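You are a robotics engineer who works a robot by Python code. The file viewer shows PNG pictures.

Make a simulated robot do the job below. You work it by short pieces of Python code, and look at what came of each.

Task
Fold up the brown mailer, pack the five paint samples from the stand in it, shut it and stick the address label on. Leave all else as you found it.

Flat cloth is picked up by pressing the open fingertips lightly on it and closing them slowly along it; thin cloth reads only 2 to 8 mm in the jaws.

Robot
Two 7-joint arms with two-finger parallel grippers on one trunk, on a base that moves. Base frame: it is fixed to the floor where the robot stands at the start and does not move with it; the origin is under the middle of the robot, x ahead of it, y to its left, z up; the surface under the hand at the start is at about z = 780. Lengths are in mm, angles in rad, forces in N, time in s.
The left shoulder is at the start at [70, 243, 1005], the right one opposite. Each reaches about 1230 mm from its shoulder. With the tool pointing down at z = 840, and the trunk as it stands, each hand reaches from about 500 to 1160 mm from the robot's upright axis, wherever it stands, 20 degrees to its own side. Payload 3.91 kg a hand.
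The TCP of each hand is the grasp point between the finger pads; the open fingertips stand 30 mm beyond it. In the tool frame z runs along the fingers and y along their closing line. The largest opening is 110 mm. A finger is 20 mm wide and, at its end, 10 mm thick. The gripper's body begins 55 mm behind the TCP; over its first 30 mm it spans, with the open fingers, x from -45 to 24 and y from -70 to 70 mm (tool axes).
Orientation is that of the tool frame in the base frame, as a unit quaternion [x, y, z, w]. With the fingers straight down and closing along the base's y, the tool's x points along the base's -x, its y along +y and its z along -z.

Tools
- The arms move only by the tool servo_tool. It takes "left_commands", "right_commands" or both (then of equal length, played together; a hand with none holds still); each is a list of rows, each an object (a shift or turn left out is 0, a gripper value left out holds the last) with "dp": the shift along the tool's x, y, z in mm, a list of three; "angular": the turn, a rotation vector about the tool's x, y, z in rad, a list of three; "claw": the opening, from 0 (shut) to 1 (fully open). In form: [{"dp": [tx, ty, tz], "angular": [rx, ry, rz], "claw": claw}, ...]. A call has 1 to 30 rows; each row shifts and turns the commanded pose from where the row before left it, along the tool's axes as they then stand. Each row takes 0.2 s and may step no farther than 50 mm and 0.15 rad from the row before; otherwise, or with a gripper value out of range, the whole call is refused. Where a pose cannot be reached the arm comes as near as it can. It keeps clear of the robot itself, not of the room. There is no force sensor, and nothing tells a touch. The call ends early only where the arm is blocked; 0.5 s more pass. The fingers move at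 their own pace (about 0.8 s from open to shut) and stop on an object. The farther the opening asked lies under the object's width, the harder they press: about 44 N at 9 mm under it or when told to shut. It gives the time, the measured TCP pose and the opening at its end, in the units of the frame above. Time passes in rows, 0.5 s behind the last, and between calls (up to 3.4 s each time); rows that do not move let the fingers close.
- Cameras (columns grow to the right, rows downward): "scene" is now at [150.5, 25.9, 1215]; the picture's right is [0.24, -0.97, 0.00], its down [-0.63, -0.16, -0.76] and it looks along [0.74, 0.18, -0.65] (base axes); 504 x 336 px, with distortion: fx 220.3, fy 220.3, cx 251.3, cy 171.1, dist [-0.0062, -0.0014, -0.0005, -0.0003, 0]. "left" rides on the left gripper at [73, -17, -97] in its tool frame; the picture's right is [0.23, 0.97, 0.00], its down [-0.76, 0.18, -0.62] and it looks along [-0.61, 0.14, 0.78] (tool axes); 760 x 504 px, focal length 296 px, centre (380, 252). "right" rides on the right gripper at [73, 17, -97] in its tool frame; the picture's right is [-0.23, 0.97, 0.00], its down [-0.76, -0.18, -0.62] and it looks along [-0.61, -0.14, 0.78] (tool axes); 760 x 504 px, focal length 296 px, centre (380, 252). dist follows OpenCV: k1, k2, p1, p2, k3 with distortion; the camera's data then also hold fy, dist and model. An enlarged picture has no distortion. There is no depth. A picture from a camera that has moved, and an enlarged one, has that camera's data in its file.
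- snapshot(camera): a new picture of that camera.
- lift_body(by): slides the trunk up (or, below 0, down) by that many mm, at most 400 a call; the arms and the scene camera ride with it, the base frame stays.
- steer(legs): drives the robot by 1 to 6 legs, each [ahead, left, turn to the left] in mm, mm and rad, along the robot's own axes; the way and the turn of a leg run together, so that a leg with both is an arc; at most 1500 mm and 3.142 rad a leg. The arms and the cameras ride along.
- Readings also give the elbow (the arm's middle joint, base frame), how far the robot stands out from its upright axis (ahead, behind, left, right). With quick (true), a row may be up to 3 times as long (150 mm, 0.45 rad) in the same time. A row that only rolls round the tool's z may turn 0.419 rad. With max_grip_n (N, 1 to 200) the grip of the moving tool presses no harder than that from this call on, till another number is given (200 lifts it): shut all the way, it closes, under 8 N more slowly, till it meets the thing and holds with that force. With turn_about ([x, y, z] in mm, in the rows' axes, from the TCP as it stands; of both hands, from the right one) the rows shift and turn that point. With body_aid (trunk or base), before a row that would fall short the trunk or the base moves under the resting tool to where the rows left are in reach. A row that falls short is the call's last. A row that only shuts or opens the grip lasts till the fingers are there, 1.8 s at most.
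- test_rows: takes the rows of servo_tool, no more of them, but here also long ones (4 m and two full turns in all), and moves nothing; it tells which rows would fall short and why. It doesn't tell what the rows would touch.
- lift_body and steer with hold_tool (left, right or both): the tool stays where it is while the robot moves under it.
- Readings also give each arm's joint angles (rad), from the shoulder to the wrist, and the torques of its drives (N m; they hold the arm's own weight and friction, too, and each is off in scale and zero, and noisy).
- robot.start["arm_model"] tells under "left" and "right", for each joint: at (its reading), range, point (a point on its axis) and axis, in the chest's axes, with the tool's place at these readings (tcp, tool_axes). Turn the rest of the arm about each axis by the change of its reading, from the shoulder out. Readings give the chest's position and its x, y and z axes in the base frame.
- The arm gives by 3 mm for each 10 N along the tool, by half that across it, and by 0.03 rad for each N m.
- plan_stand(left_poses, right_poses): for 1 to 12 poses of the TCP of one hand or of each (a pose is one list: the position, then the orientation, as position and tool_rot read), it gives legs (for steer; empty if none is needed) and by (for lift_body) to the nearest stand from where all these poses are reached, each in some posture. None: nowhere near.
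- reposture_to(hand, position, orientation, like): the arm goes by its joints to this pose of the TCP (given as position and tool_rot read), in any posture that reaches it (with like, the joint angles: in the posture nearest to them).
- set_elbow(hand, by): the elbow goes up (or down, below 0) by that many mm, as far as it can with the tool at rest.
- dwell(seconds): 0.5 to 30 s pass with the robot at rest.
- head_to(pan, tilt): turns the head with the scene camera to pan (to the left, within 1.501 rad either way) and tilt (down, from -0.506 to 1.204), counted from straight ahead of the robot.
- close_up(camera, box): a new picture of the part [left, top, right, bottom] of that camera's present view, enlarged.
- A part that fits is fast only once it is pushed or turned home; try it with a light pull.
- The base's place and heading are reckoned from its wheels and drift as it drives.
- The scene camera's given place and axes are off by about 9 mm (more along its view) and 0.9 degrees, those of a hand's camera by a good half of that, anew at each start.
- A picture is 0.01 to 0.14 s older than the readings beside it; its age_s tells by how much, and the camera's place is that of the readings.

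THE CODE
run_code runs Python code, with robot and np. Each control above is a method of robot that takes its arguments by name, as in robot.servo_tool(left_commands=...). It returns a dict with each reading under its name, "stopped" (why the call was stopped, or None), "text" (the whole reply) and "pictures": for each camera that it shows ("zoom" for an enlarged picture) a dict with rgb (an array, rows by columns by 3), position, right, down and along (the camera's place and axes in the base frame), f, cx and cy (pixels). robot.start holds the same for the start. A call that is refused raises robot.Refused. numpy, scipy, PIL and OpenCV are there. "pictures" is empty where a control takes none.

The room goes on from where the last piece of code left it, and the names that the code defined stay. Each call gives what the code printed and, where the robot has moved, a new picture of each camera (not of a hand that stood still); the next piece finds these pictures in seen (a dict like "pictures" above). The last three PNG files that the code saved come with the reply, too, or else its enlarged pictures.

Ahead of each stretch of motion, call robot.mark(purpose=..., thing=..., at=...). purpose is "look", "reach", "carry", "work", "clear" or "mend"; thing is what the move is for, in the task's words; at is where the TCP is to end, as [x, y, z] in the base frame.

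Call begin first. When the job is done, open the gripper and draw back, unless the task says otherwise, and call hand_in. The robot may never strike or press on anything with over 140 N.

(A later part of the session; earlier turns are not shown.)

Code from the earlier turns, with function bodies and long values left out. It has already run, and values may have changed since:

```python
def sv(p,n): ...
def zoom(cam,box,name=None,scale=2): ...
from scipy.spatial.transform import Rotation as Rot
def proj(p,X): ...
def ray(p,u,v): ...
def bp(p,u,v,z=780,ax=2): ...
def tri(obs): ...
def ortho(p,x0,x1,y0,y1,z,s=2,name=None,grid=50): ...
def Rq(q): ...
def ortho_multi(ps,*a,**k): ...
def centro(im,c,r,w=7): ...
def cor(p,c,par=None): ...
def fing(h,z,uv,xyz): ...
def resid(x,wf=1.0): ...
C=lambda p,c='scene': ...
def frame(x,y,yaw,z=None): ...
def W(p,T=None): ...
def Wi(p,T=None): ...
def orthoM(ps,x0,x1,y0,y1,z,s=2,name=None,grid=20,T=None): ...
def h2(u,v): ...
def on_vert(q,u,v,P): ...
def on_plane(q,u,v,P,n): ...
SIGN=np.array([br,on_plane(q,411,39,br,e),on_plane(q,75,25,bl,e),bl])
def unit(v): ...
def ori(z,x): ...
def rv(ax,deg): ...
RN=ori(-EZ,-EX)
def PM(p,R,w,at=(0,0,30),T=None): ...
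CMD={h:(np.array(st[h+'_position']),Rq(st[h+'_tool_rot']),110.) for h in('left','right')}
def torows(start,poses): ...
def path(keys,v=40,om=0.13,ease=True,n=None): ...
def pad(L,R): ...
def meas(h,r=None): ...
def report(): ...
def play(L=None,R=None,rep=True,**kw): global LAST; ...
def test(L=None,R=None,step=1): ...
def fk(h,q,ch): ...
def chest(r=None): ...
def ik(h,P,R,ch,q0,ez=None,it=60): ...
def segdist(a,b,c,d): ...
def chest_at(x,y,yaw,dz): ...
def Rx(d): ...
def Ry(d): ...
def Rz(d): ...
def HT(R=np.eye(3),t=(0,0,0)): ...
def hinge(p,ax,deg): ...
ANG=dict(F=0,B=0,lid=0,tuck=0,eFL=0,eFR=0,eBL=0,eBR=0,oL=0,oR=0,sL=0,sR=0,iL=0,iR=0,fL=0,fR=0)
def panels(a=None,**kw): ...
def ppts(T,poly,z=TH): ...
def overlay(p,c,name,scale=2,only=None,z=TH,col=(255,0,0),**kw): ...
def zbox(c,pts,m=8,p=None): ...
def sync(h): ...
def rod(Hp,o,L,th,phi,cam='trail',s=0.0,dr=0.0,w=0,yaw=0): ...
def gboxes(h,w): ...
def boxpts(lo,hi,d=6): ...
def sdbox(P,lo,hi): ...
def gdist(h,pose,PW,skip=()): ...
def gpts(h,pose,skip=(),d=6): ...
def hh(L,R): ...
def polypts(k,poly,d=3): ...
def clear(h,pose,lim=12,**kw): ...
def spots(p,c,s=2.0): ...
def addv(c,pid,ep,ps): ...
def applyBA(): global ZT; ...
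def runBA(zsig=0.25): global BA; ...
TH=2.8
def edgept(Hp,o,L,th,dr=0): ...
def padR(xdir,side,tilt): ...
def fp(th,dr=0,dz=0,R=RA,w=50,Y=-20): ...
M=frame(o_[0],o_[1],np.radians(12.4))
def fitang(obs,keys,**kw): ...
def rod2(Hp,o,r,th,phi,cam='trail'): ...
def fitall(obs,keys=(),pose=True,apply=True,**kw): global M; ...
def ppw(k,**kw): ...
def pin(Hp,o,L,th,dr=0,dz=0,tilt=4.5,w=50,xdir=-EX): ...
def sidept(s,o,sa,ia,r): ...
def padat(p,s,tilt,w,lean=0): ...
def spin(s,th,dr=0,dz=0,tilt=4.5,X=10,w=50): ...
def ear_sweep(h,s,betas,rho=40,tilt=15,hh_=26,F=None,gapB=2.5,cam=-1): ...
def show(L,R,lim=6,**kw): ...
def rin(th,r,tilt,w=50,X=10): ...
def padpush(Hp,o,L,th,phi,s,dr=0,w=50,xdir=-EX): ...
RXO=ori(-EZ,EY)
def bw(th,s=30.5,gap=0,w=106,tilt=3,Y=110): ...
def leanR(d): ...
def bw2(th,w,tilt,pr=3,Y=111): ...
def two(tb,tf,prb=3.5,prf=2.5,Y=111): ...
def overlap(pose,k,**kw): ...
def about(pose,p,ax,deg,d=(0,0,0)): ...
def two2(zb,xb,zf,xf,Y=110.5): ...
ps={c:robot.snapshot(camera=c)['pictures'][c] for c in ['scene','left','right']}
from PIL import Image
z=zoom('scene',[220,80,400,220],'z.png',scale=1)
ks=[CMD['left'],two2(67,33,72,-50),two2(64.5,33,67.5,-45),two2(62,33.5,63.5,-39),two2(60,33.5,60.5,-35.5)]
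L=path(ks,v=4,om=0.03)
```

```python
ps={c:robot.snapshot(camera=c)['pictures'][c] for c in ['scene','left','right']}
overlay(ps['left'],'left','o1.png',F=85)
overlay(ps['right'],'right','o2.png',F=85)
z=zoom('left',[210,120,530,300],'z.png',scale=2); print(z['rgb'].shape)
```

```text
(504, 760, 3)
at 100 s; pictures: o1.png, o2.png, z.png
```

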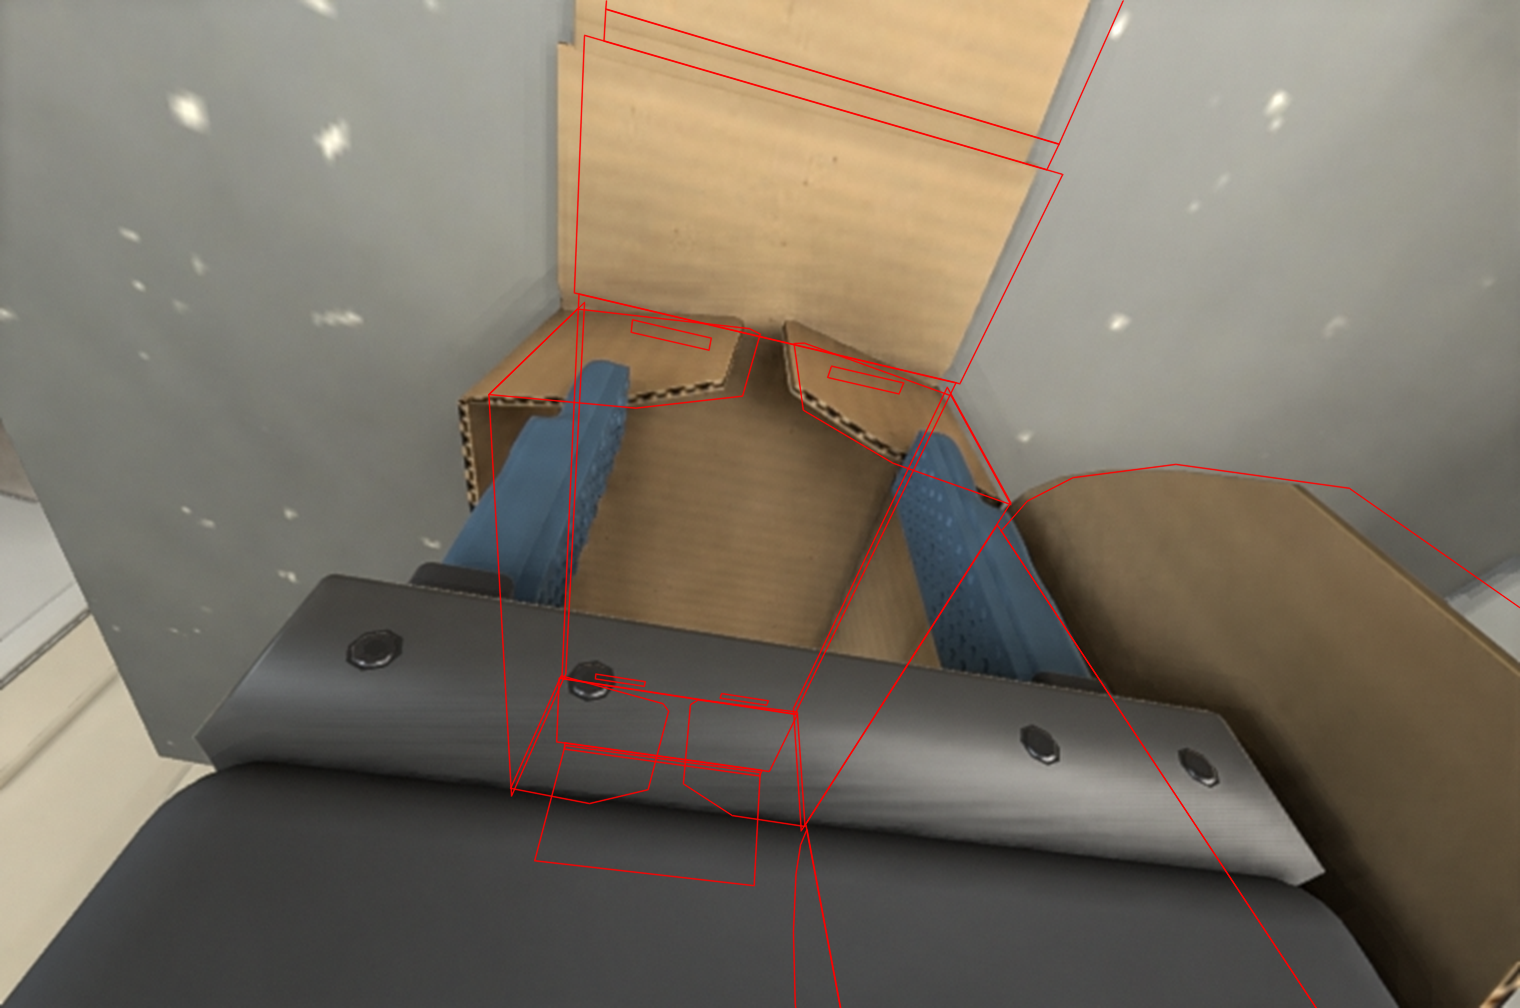

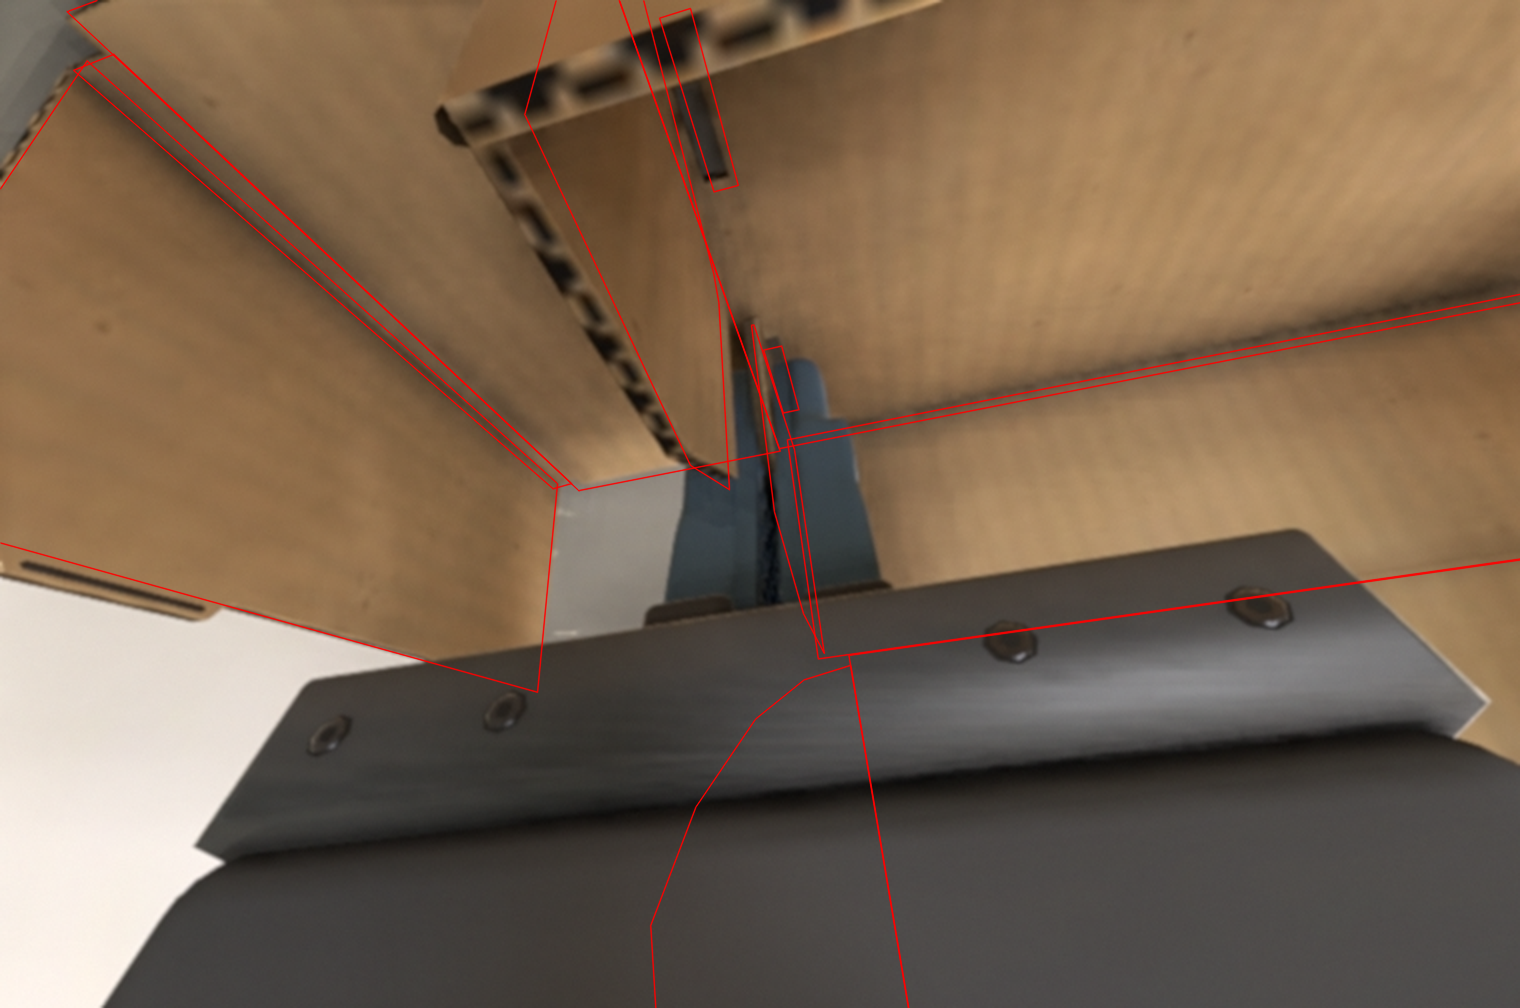

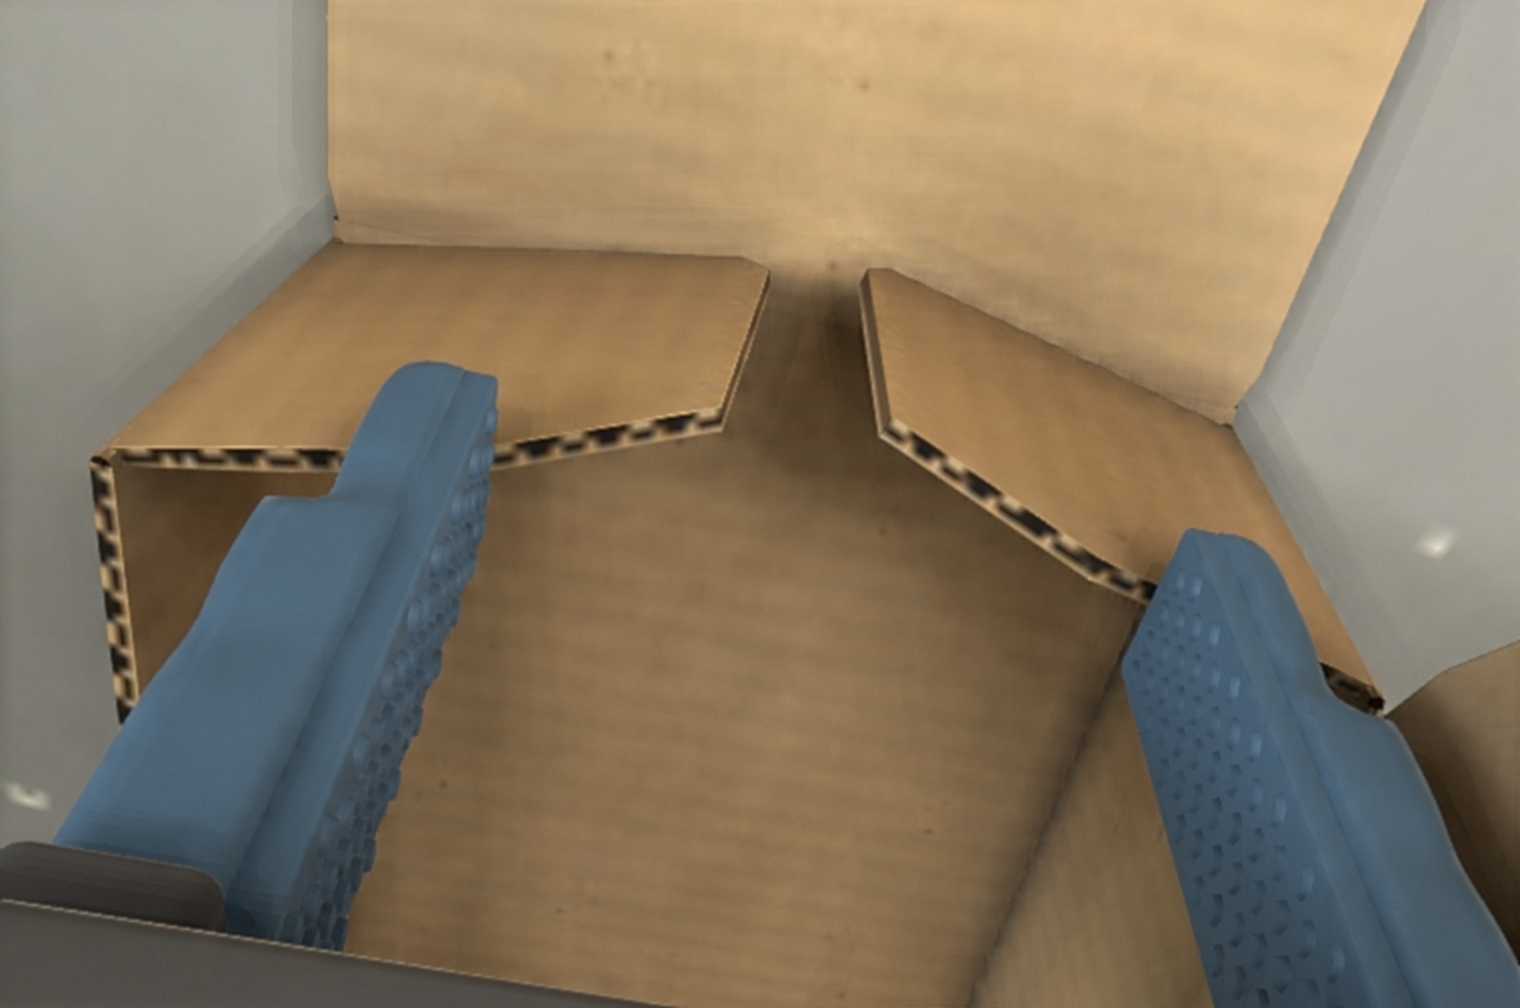

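```python
obs=[(z,'left','oL',(-68,108.5,2.8),(335,215),2),(z,'left','oL',(68,108.5,2.8),(1238,407),2),
(ps['left'],'left','oL',(-68,176.2,2.8),(559,43),2),
(z,'left','F',(-133,105.4,1.4),(102,460),2),(z,'left','B',(133,105.4,1.4),(1378,706),2),
(z,'left','eFL',(-117,166.5,1.4),(720,418),2),(z,'left','eBL',(117,166.5,1.4),(888,428),2),
(z,'left','eFL',(-73,166.5,1.4),(768,272),2),(z,'left','eBL',(73,166.5,1.4),(868,275),2),
(ps['right'],'right','F',(-133,-105.4,1.4),(455,122),2),(ps['right'],'right','eFR',(-117,-166.5,1.4),(732,475),2),
(ps['right'],'right','base',(-22,-99.3,2.8),(729,177),2),(ps['right'],'right','oR',(-68,-176.2,2.8),(70,8),2)]
fitall(obs,keys=['F','B','eFL','eBL','eFR'],F=85)
overlay(ps['left'],'left','o1.png'); overlay(ps['right'],'right','o2.png'); overlay(z,'left','z.png')
report()
```

```text
shift [-3.17 -1.36  1.02] {'F': 85.6, 'B': 87.8, 'eFL': 79.3, 'eBL': 77.6, 'eFR': 89.8} res [-1.1 -0.8  1.5  0.3  0.  -0.4  0.9 -1.4 -0.6 -1.6 -0.4 -0.1  0.5  0.2 -0.4  0.1  0.5  0.3 -0.6  0.5  0.1  0.9 -0.4 -0.1 -2.2  1. ]
M [874.8 -82.1] 16.81
left tipM [  4.  112.3  67.5] err(M) [-0.   0.3  7.3] rot [0.3 0.3 0.1] w 72.1 elbow [ 574.  451. 1102.] q [ 1.58  0.62 -1.64  1.91  1.56 -1.52 -0.21]
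right tipM [  32.1 -103.6   15. ] err(M) [2.3 1.3 1.6] rot [ 0.2 -0.3 -0.1] w 1.7 elbow [ 723. -686.  993.] q [ 1.28  0.82 -1.42  2.05 -2.17  1.42 -1.98]
at 100 s; pictures: o1.png, o2.png, z.png
```

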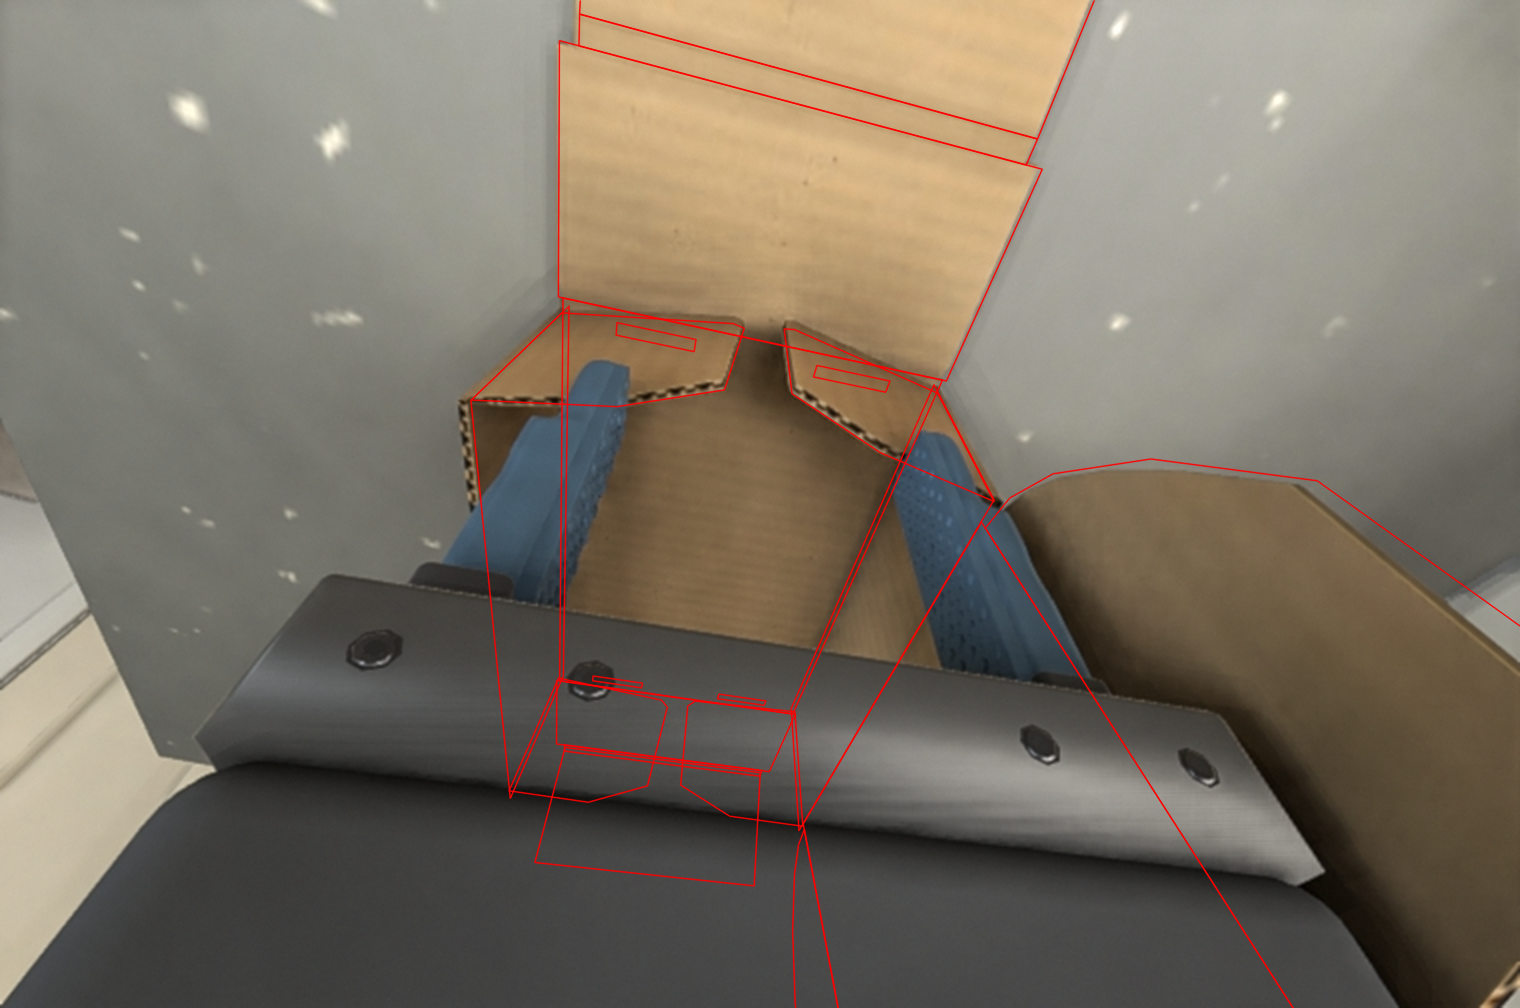

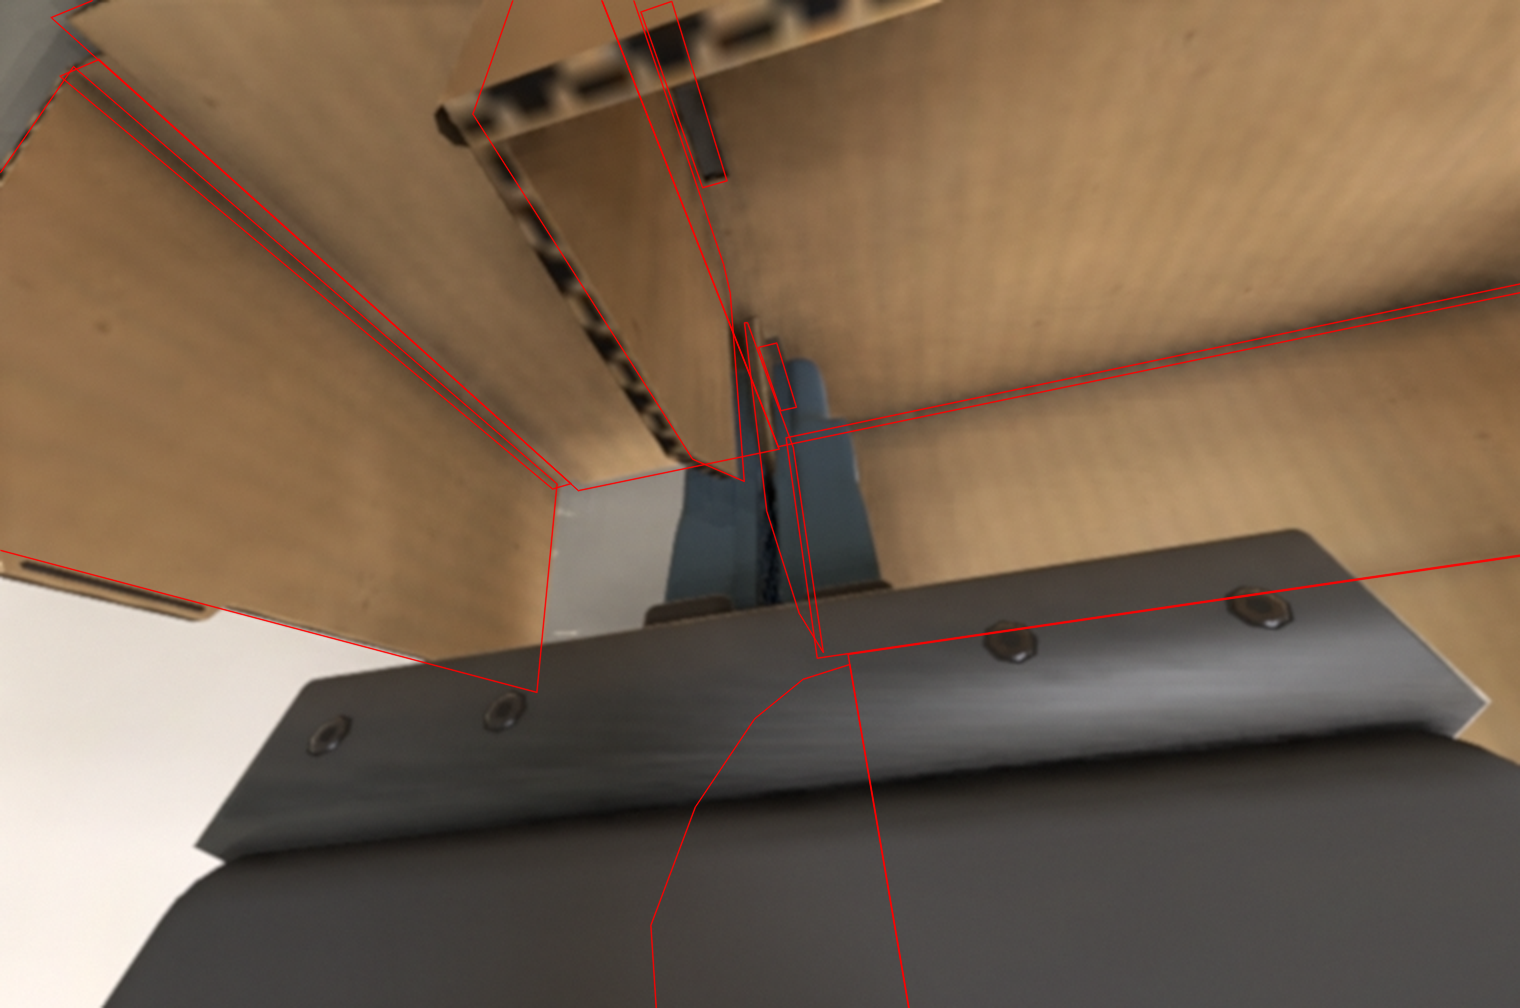

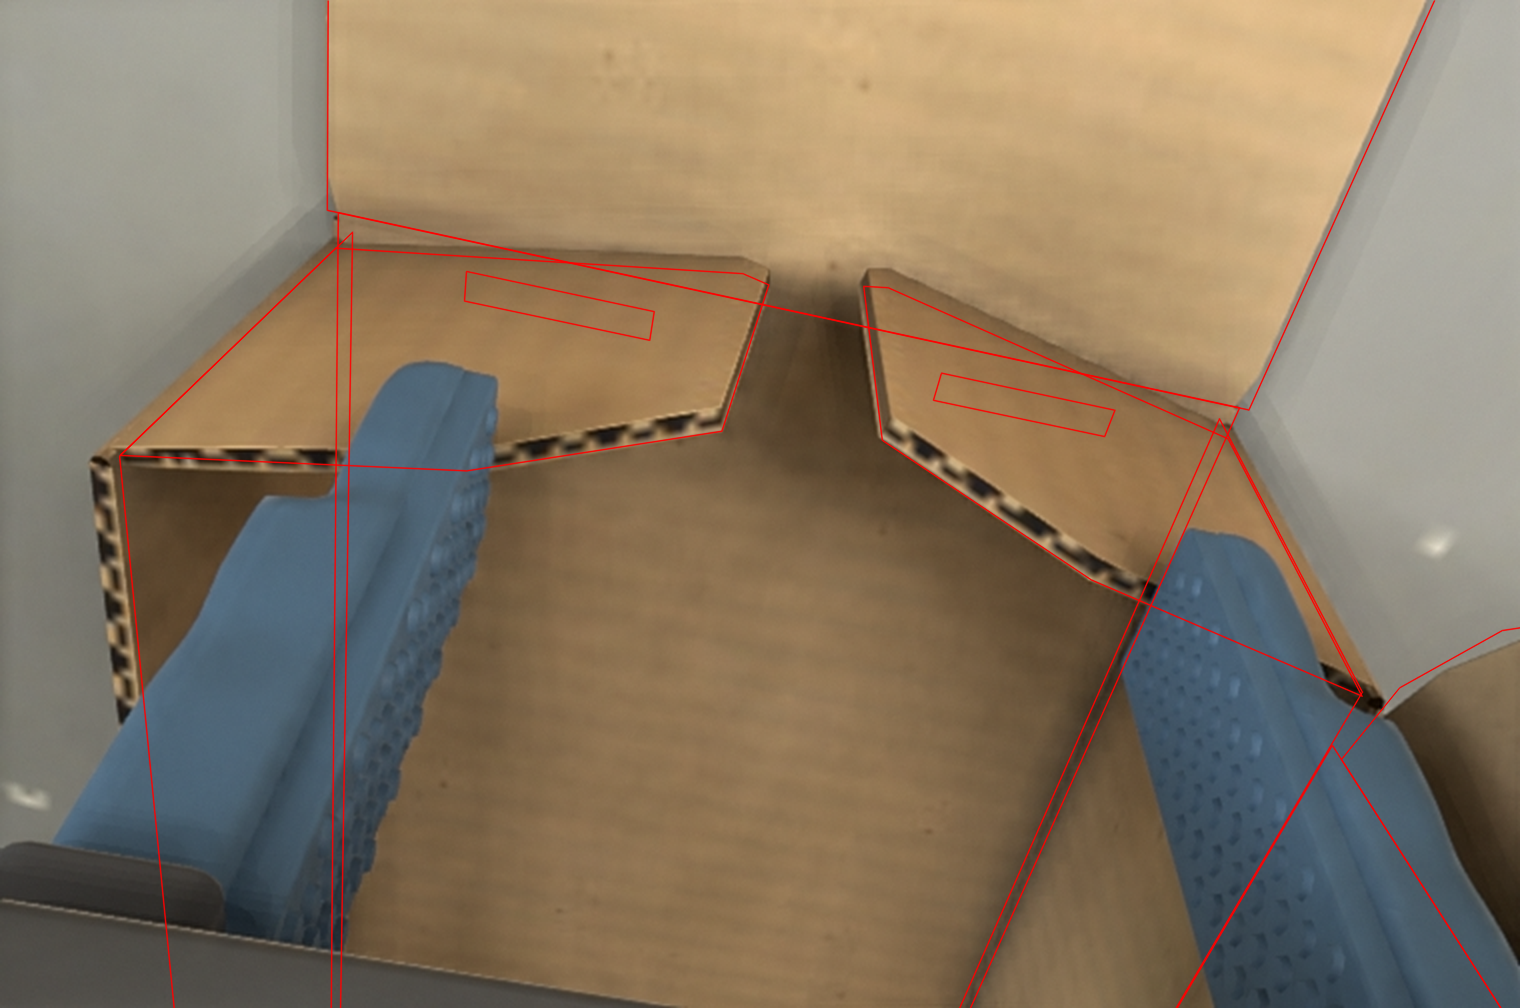

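```python
OFFR=np.array([1.5,1.0,0])
def RP(p,R,w,at=(0,0,30)): return PM(np.array(p,float)-OFFR,R,w,at)
c=CMD['right']; print(Wi(c[0]+30*c[1][:,2]), np.degrees(Rot.from_matrix(M[:3,:3].T@c[1]@RN.T).as_rotvec()))
g=RP((17,-105.4,20.5),Ry(-40)@RN,2.8)
for F in (86,89):
  for B in (86,89):
    gg=PM((17,-105.4,20.5),Ry(-40)@RN,2.8)
    print(F,B,overlap(gg,'eFR',F=F,B=B,eFR=90,eBR=90),overlap(gg,'eBR',F=F,B=B,eFR=90,eBR=90),clear('right',(gg[0],gg[1],14),F=F,B=B,eFR=90,eBR=90,lim=14))
print(Ry(-40)@RN)
```

```text
[  29.72442941 -104.95741605   13.43477057] [ -0.21401234 -23.99936012  -1.0068489 ]
86 86 273 276 {'base': (11.3, 'f+'), 'F': (11.1, 'rail'), 'eFR': (3.3, 'rail'), 'eBR': (5.5, 'f-'), 'oR': (11.3, 'f-')}
86 89 273 316 {'base': (11.3, 'f+'), 'F': (11.1, 'rail'), 'eFR': (3.3, 'rail'), 'eBR': (5.5, 'f-'), 'oR': (11.3, 'f-')}
89 86 291 276 {'base': (11.3, 'f+'), 'F': (8.4, 'rail'), 'eFR': (3.7, 'rail'), 'eBR': (5.5, 'f-'), 'oR': (11.3, 'f-')}
89 89 291 316 {'base': (11.3, 'f+'), 'F': (8.4, 'rail'), 'eFR': (3.7, 'rail'), 'eBR': (5.5, 'f-'), 'oR': (11.3, 'f-')}
[[-0.76604444  0.          0.64278761]
 [ 0.          1.          0.        ]
 [-0.64278761  0.         -0.76604444]]
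at 100 s; pictures: none, as the robot has not moved
```

```python
l1=about(CMD['left'],(4,112,60),(0,1,0),-0.7,d=(0,0,-3))
L=path([CMD['left'],l1],n=2)
r0=CMD['right']; r1=(r0[0],r0[1],17); r1=about(r1,(30,-105,14),(0,0,1),0,d=(0,-2,1))
r2=RP((17,-106.3,21.5),Ry(-40)@RN,17)
R=[r0,r0,r1,r1]+path([r1,r2],v=12,om=0.09)
show(None,R,lim=4,eBR=86)
robot.mark(purpose='reach',thing='both right ears of the mailer',at=R[-1][0].tolist())
play(L=L,R=R)
```

```text
r [  30. -105.   13.] w0 {'eBR': (-6.5, 'g-')}   hh (116.3, 'wr')
r [  30. -105.   13.] w0 {'eBR': (-6.5, 'g-')}   hh (116.3, 'wr')
r [  30. -107.   14.] w17 {'eBR': (3.9, 'g-')}   hh (118.3, 'wr')
r [  30. -107.   14.] w17 {'eBR': (3.9, 'g-')}   hh (118.3, 'wr')
r [  28. -107.   15.] w17 {}   hh (118.6, 'wr')
r [  24. -107.   17.] w17 {}   hh (119.1, 'wr')
r [  21. -107.   19.] w17 {}   hh (120.3, 'wr')
r [  17. -107.   21.] w17 {}   hh (123.3, 'fl')
r [  16. -107.   21.] w17 {}   hh (124.1, 'fl')
left tipM [  5.8 112.5  66.6] err(M) [1.5 0.8 9.3] rot [-0.1 -0.2  0.2] w 69.0 elbow [ 576.  450. 1103.] q [ 1.58  0.63 -1.64  1.92  1.54 -1.5  -0.2 ]
right tipM [  17.4 -105.9   21.7] err(M) [1.8 1.4 0.1] rot [ 0.2 -0.2 -0.3] w 17.1 elbow [ 701. -712.  980.] q [ 1.23  0.88 -1.44  2.18 -2.5   1.34 -1.87]
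at 102 s; pictures: scene, right, left
```

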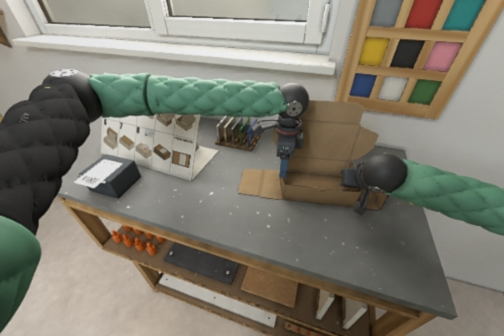

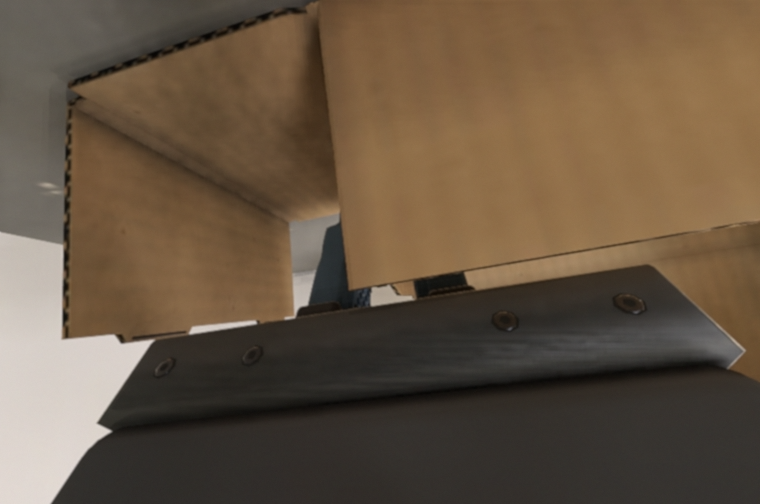

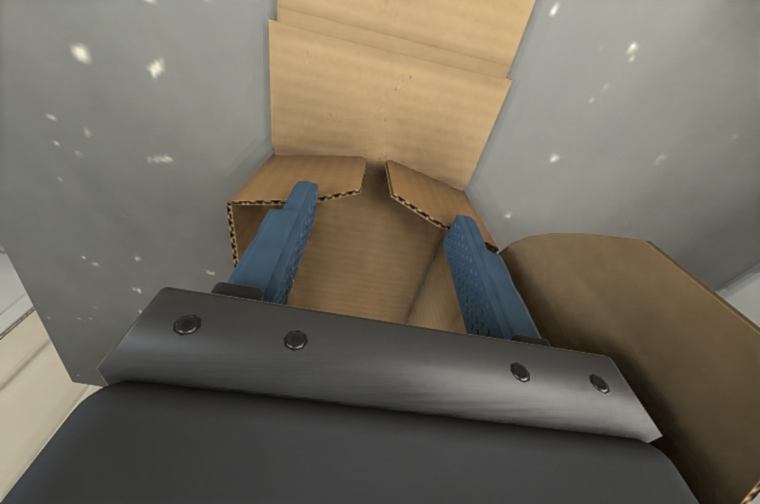

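```python
ps={c:robot.snapshot(camera=c)['pictures'][c] for c in ['scene','left','right']}
z=zoom('left',[210,120,530,300]); zs=zoom('scene',[300,140,420,220],'zs.png',scale=2)
overlay(z,'left','z.png'); overlay(ps['right'],'right','o2.png')
```

```text
at 102 s; pictures: zs.png, z.png, o2.png
```

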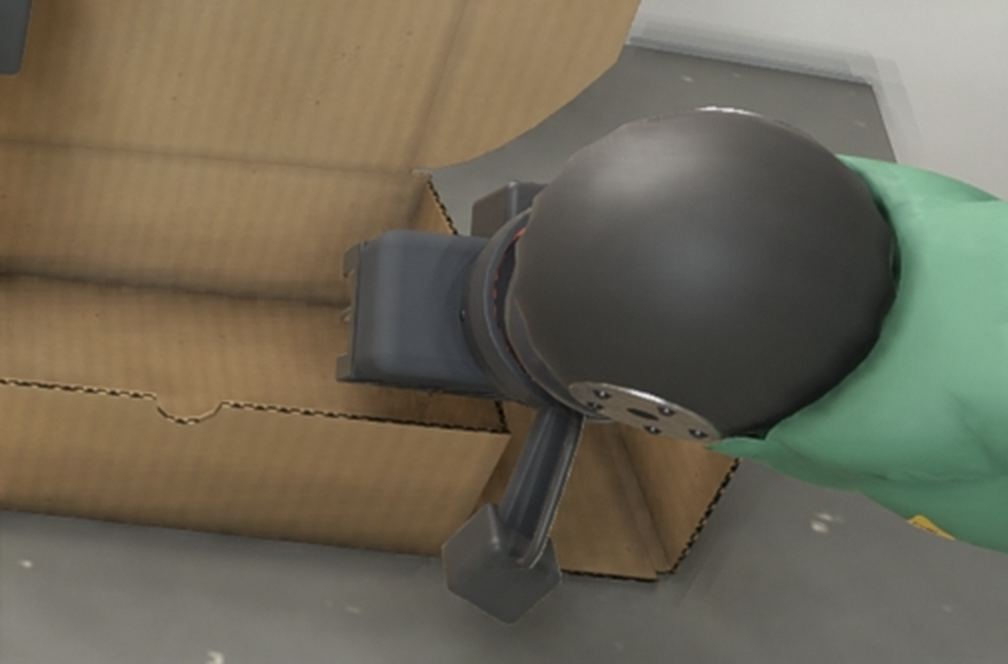

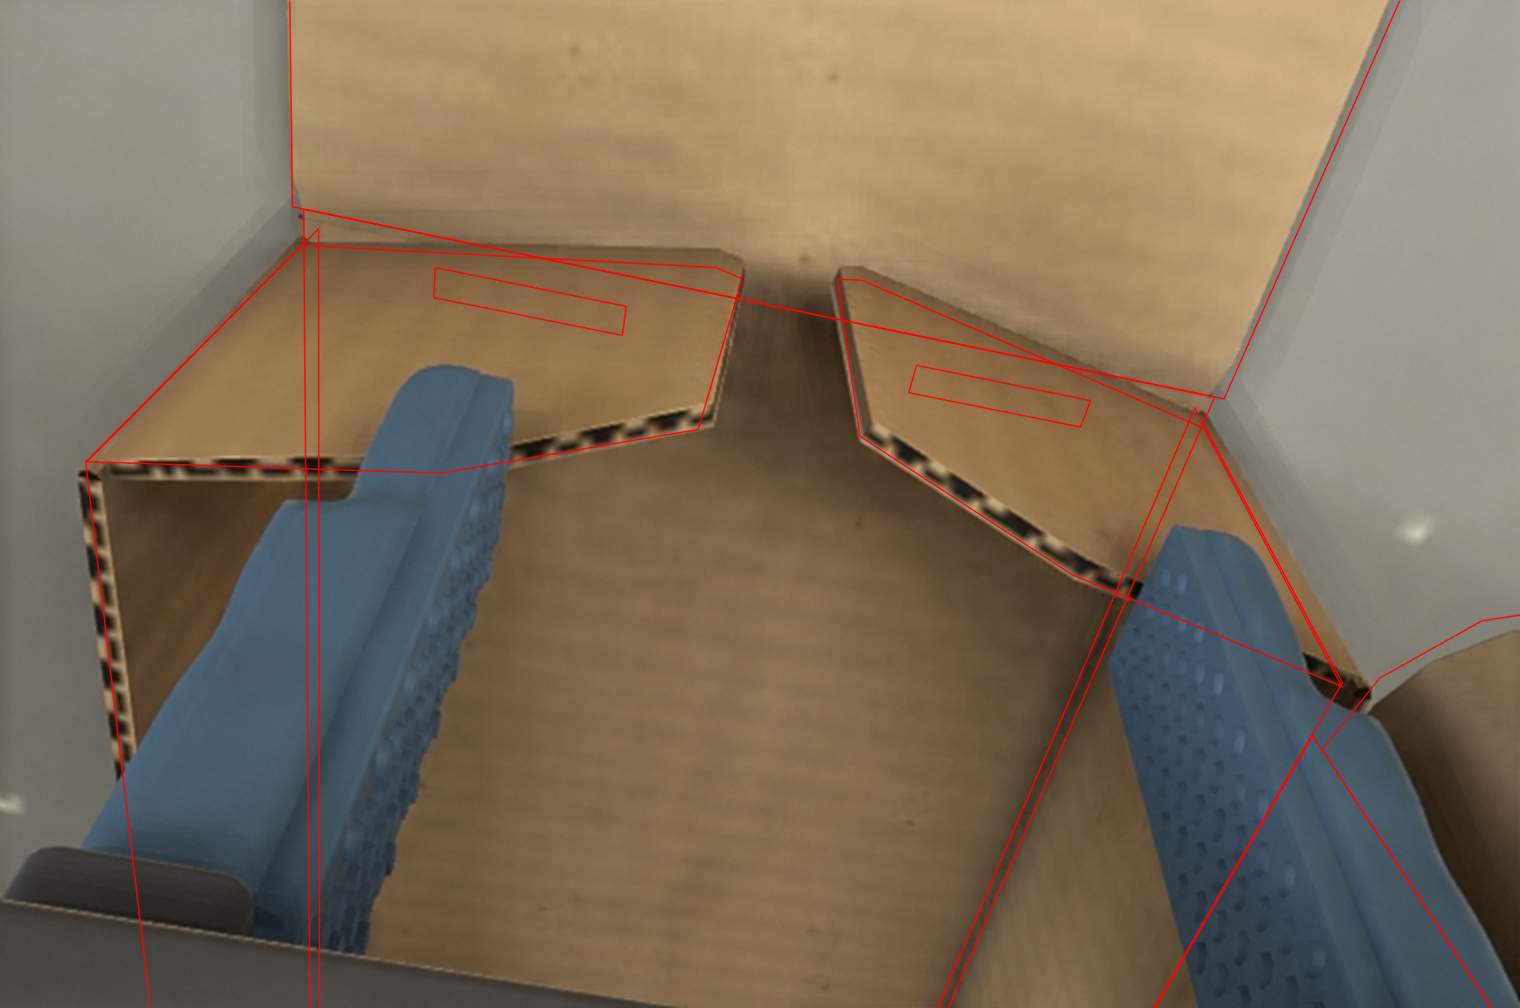

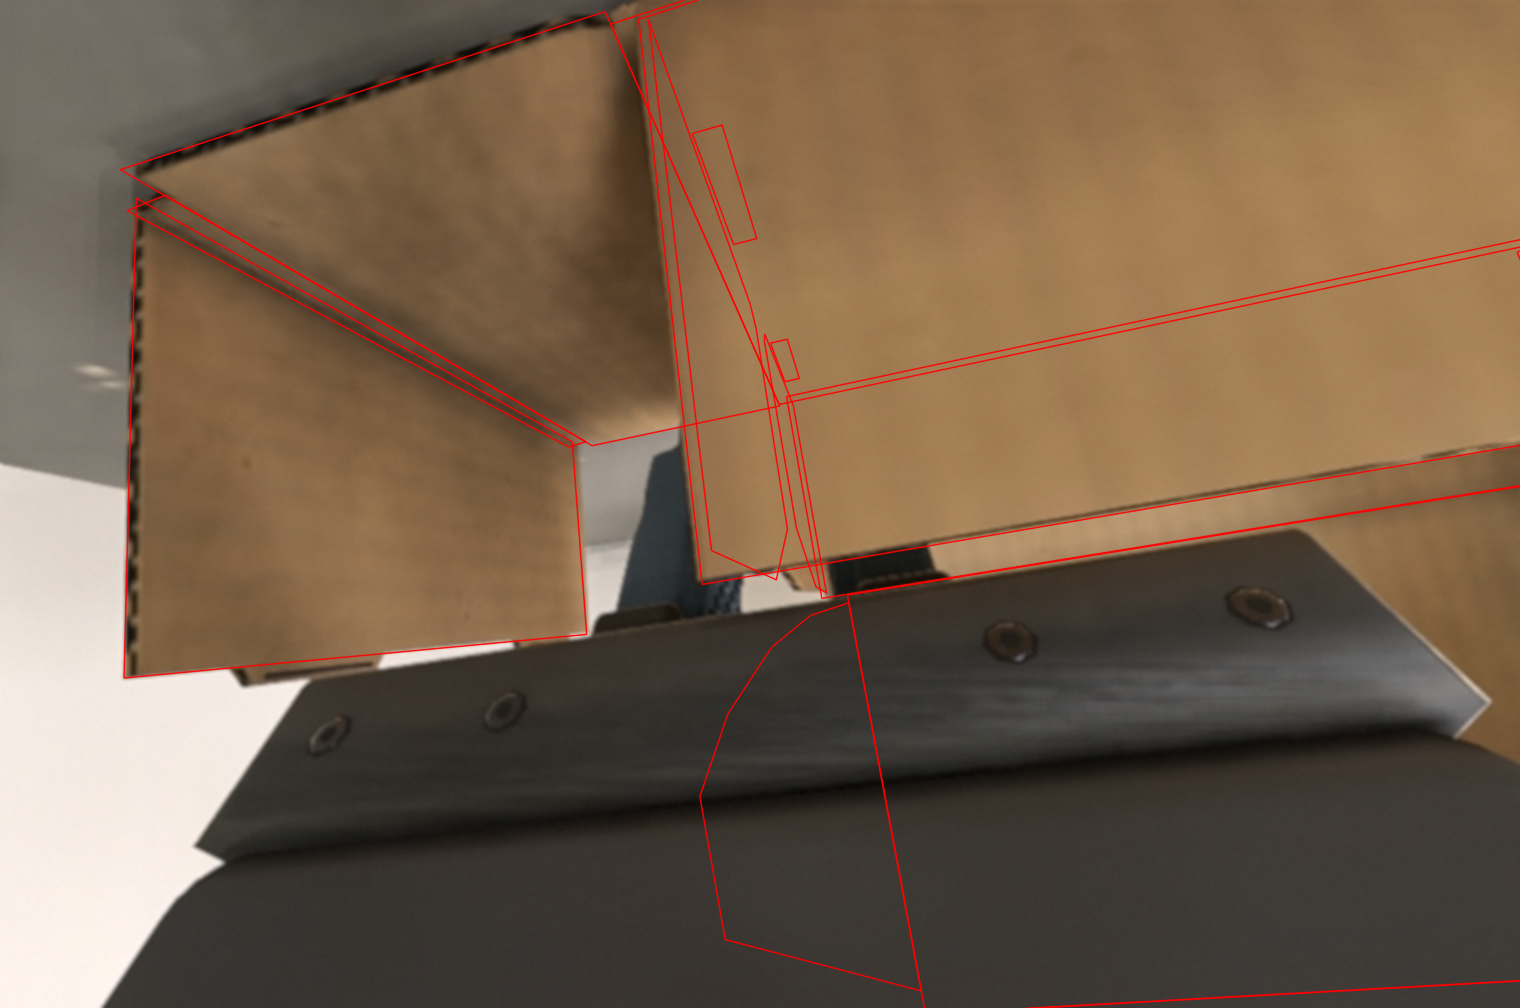

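```python
ANG.update(F=87,B=87,eFR=90,eBR=90,eFL=81,eBL=81)
g=RP((17,-105.4,21),Ry(-40)@RN,0)
g2=about(g,(3,-105.4,35),(1,0,0),-2.0,d=(0,0,-3.5))
R=path([CMD['right'],g],n=2)+[g,g]+path([g,g2],n=2)
l0=CMD['left']; l1=about(l0,(0,0,0),(0,0,1),0,d=(0,2,22))
hov=spin(1,0,dr=4,dz=14,X=6)
l2=PM((4,150,84),Rz(35)@RXO,62)
L2=path([l0,l1,l2,hov],v=35,om=0.145)
L=[l0]*len(R)+L2
show(L2,None,lim=10)
test(L=L,R=R)
print(Wi(np.array(SIGN)).round())
```

```text
l [  4. 114.  79.] w69 {}   hh (128.0, 'fl')
l [  4. 119.  81.] w68 {}   hh (129.4, 'fl')
l [  4. 126.  83.] w66 {}   hh (134.0, 'fl')
l [  4. 135.  84.] w64 {}   hh (141.5, 'fl')
l [  4. 145.  84.] w63 {}   hh (151.0, 'fl')
l [  4. 154.  84.] w61 {}   hh (158.2, 'rail')
l [  4. 164.  80.] w59 {}   hh (166.1, 'rail')
l [  4. 174.  74.] w58 {}   hh (175.5, 'rail')
l [  4. 185.  64.] w56 {}   hh (186.2, 'rail')
l [  5. 196.  52.] w54 {}   hh (198.5, 'rail')
l [  5. 209.  39.] w53 {}   hh (212.8, 'rail')
l [  6. 221.  23.] w51 {}   hh (226.5, 'rail')
l [  6. 227.  16.] w50 {}   hh (231.6, 'rail')
n 19 step 1 every row is in reach
[[-35. 417.  -2.]
 [116. 382. 261.]
 [209. 794. 259.]
 [ 61. 828.  -2.]]
at 102 s; pictures: scene
```

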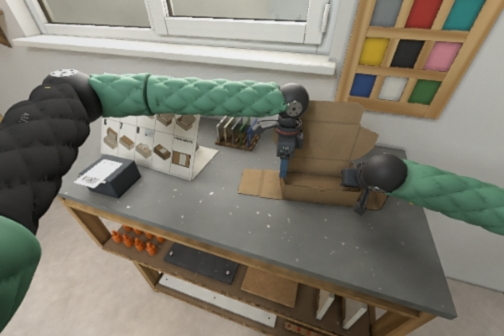

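```python
robot.mark(purpose='reach',thing='left side panel of the mailer',at=L[-1][0].tolist())
play(L=L,R=R)
ps={c:robot.snapshot(camera=c)['pictures'][c] for c in ['scene','left','right']}
overlay(ps['left'],'left','o1.png'); overlay(ps['right'],'right','o2.png')
zs=zoom('scene',[225,130,395,240]); overlay(zs,'scene','zs.png',scale=3)
```

```text
left tipM [  6.  226.7  17.3] err(M) [ 0.  -0.5  1.3] rot [-0.2  0.  -0.1] w 50.3 elbow [ 479.  530. 1076.] q [ 1.51  0.86 -1.65  1.99  1.51 -1.39  1.22]
right tipM [  17.2 -104.8   22.6] err(M) [1.6 1.7 5. ] rot [ 1.2 -0.3 -0.3] w 2.4 elbow [ 701. -712.  978.] q [ 1.24  0.88 -1.45  2.19 -2.5   1.35 -1.87]
at 107 s; pictures: scene, right, left, o1.png, o2.png, zs.png
```

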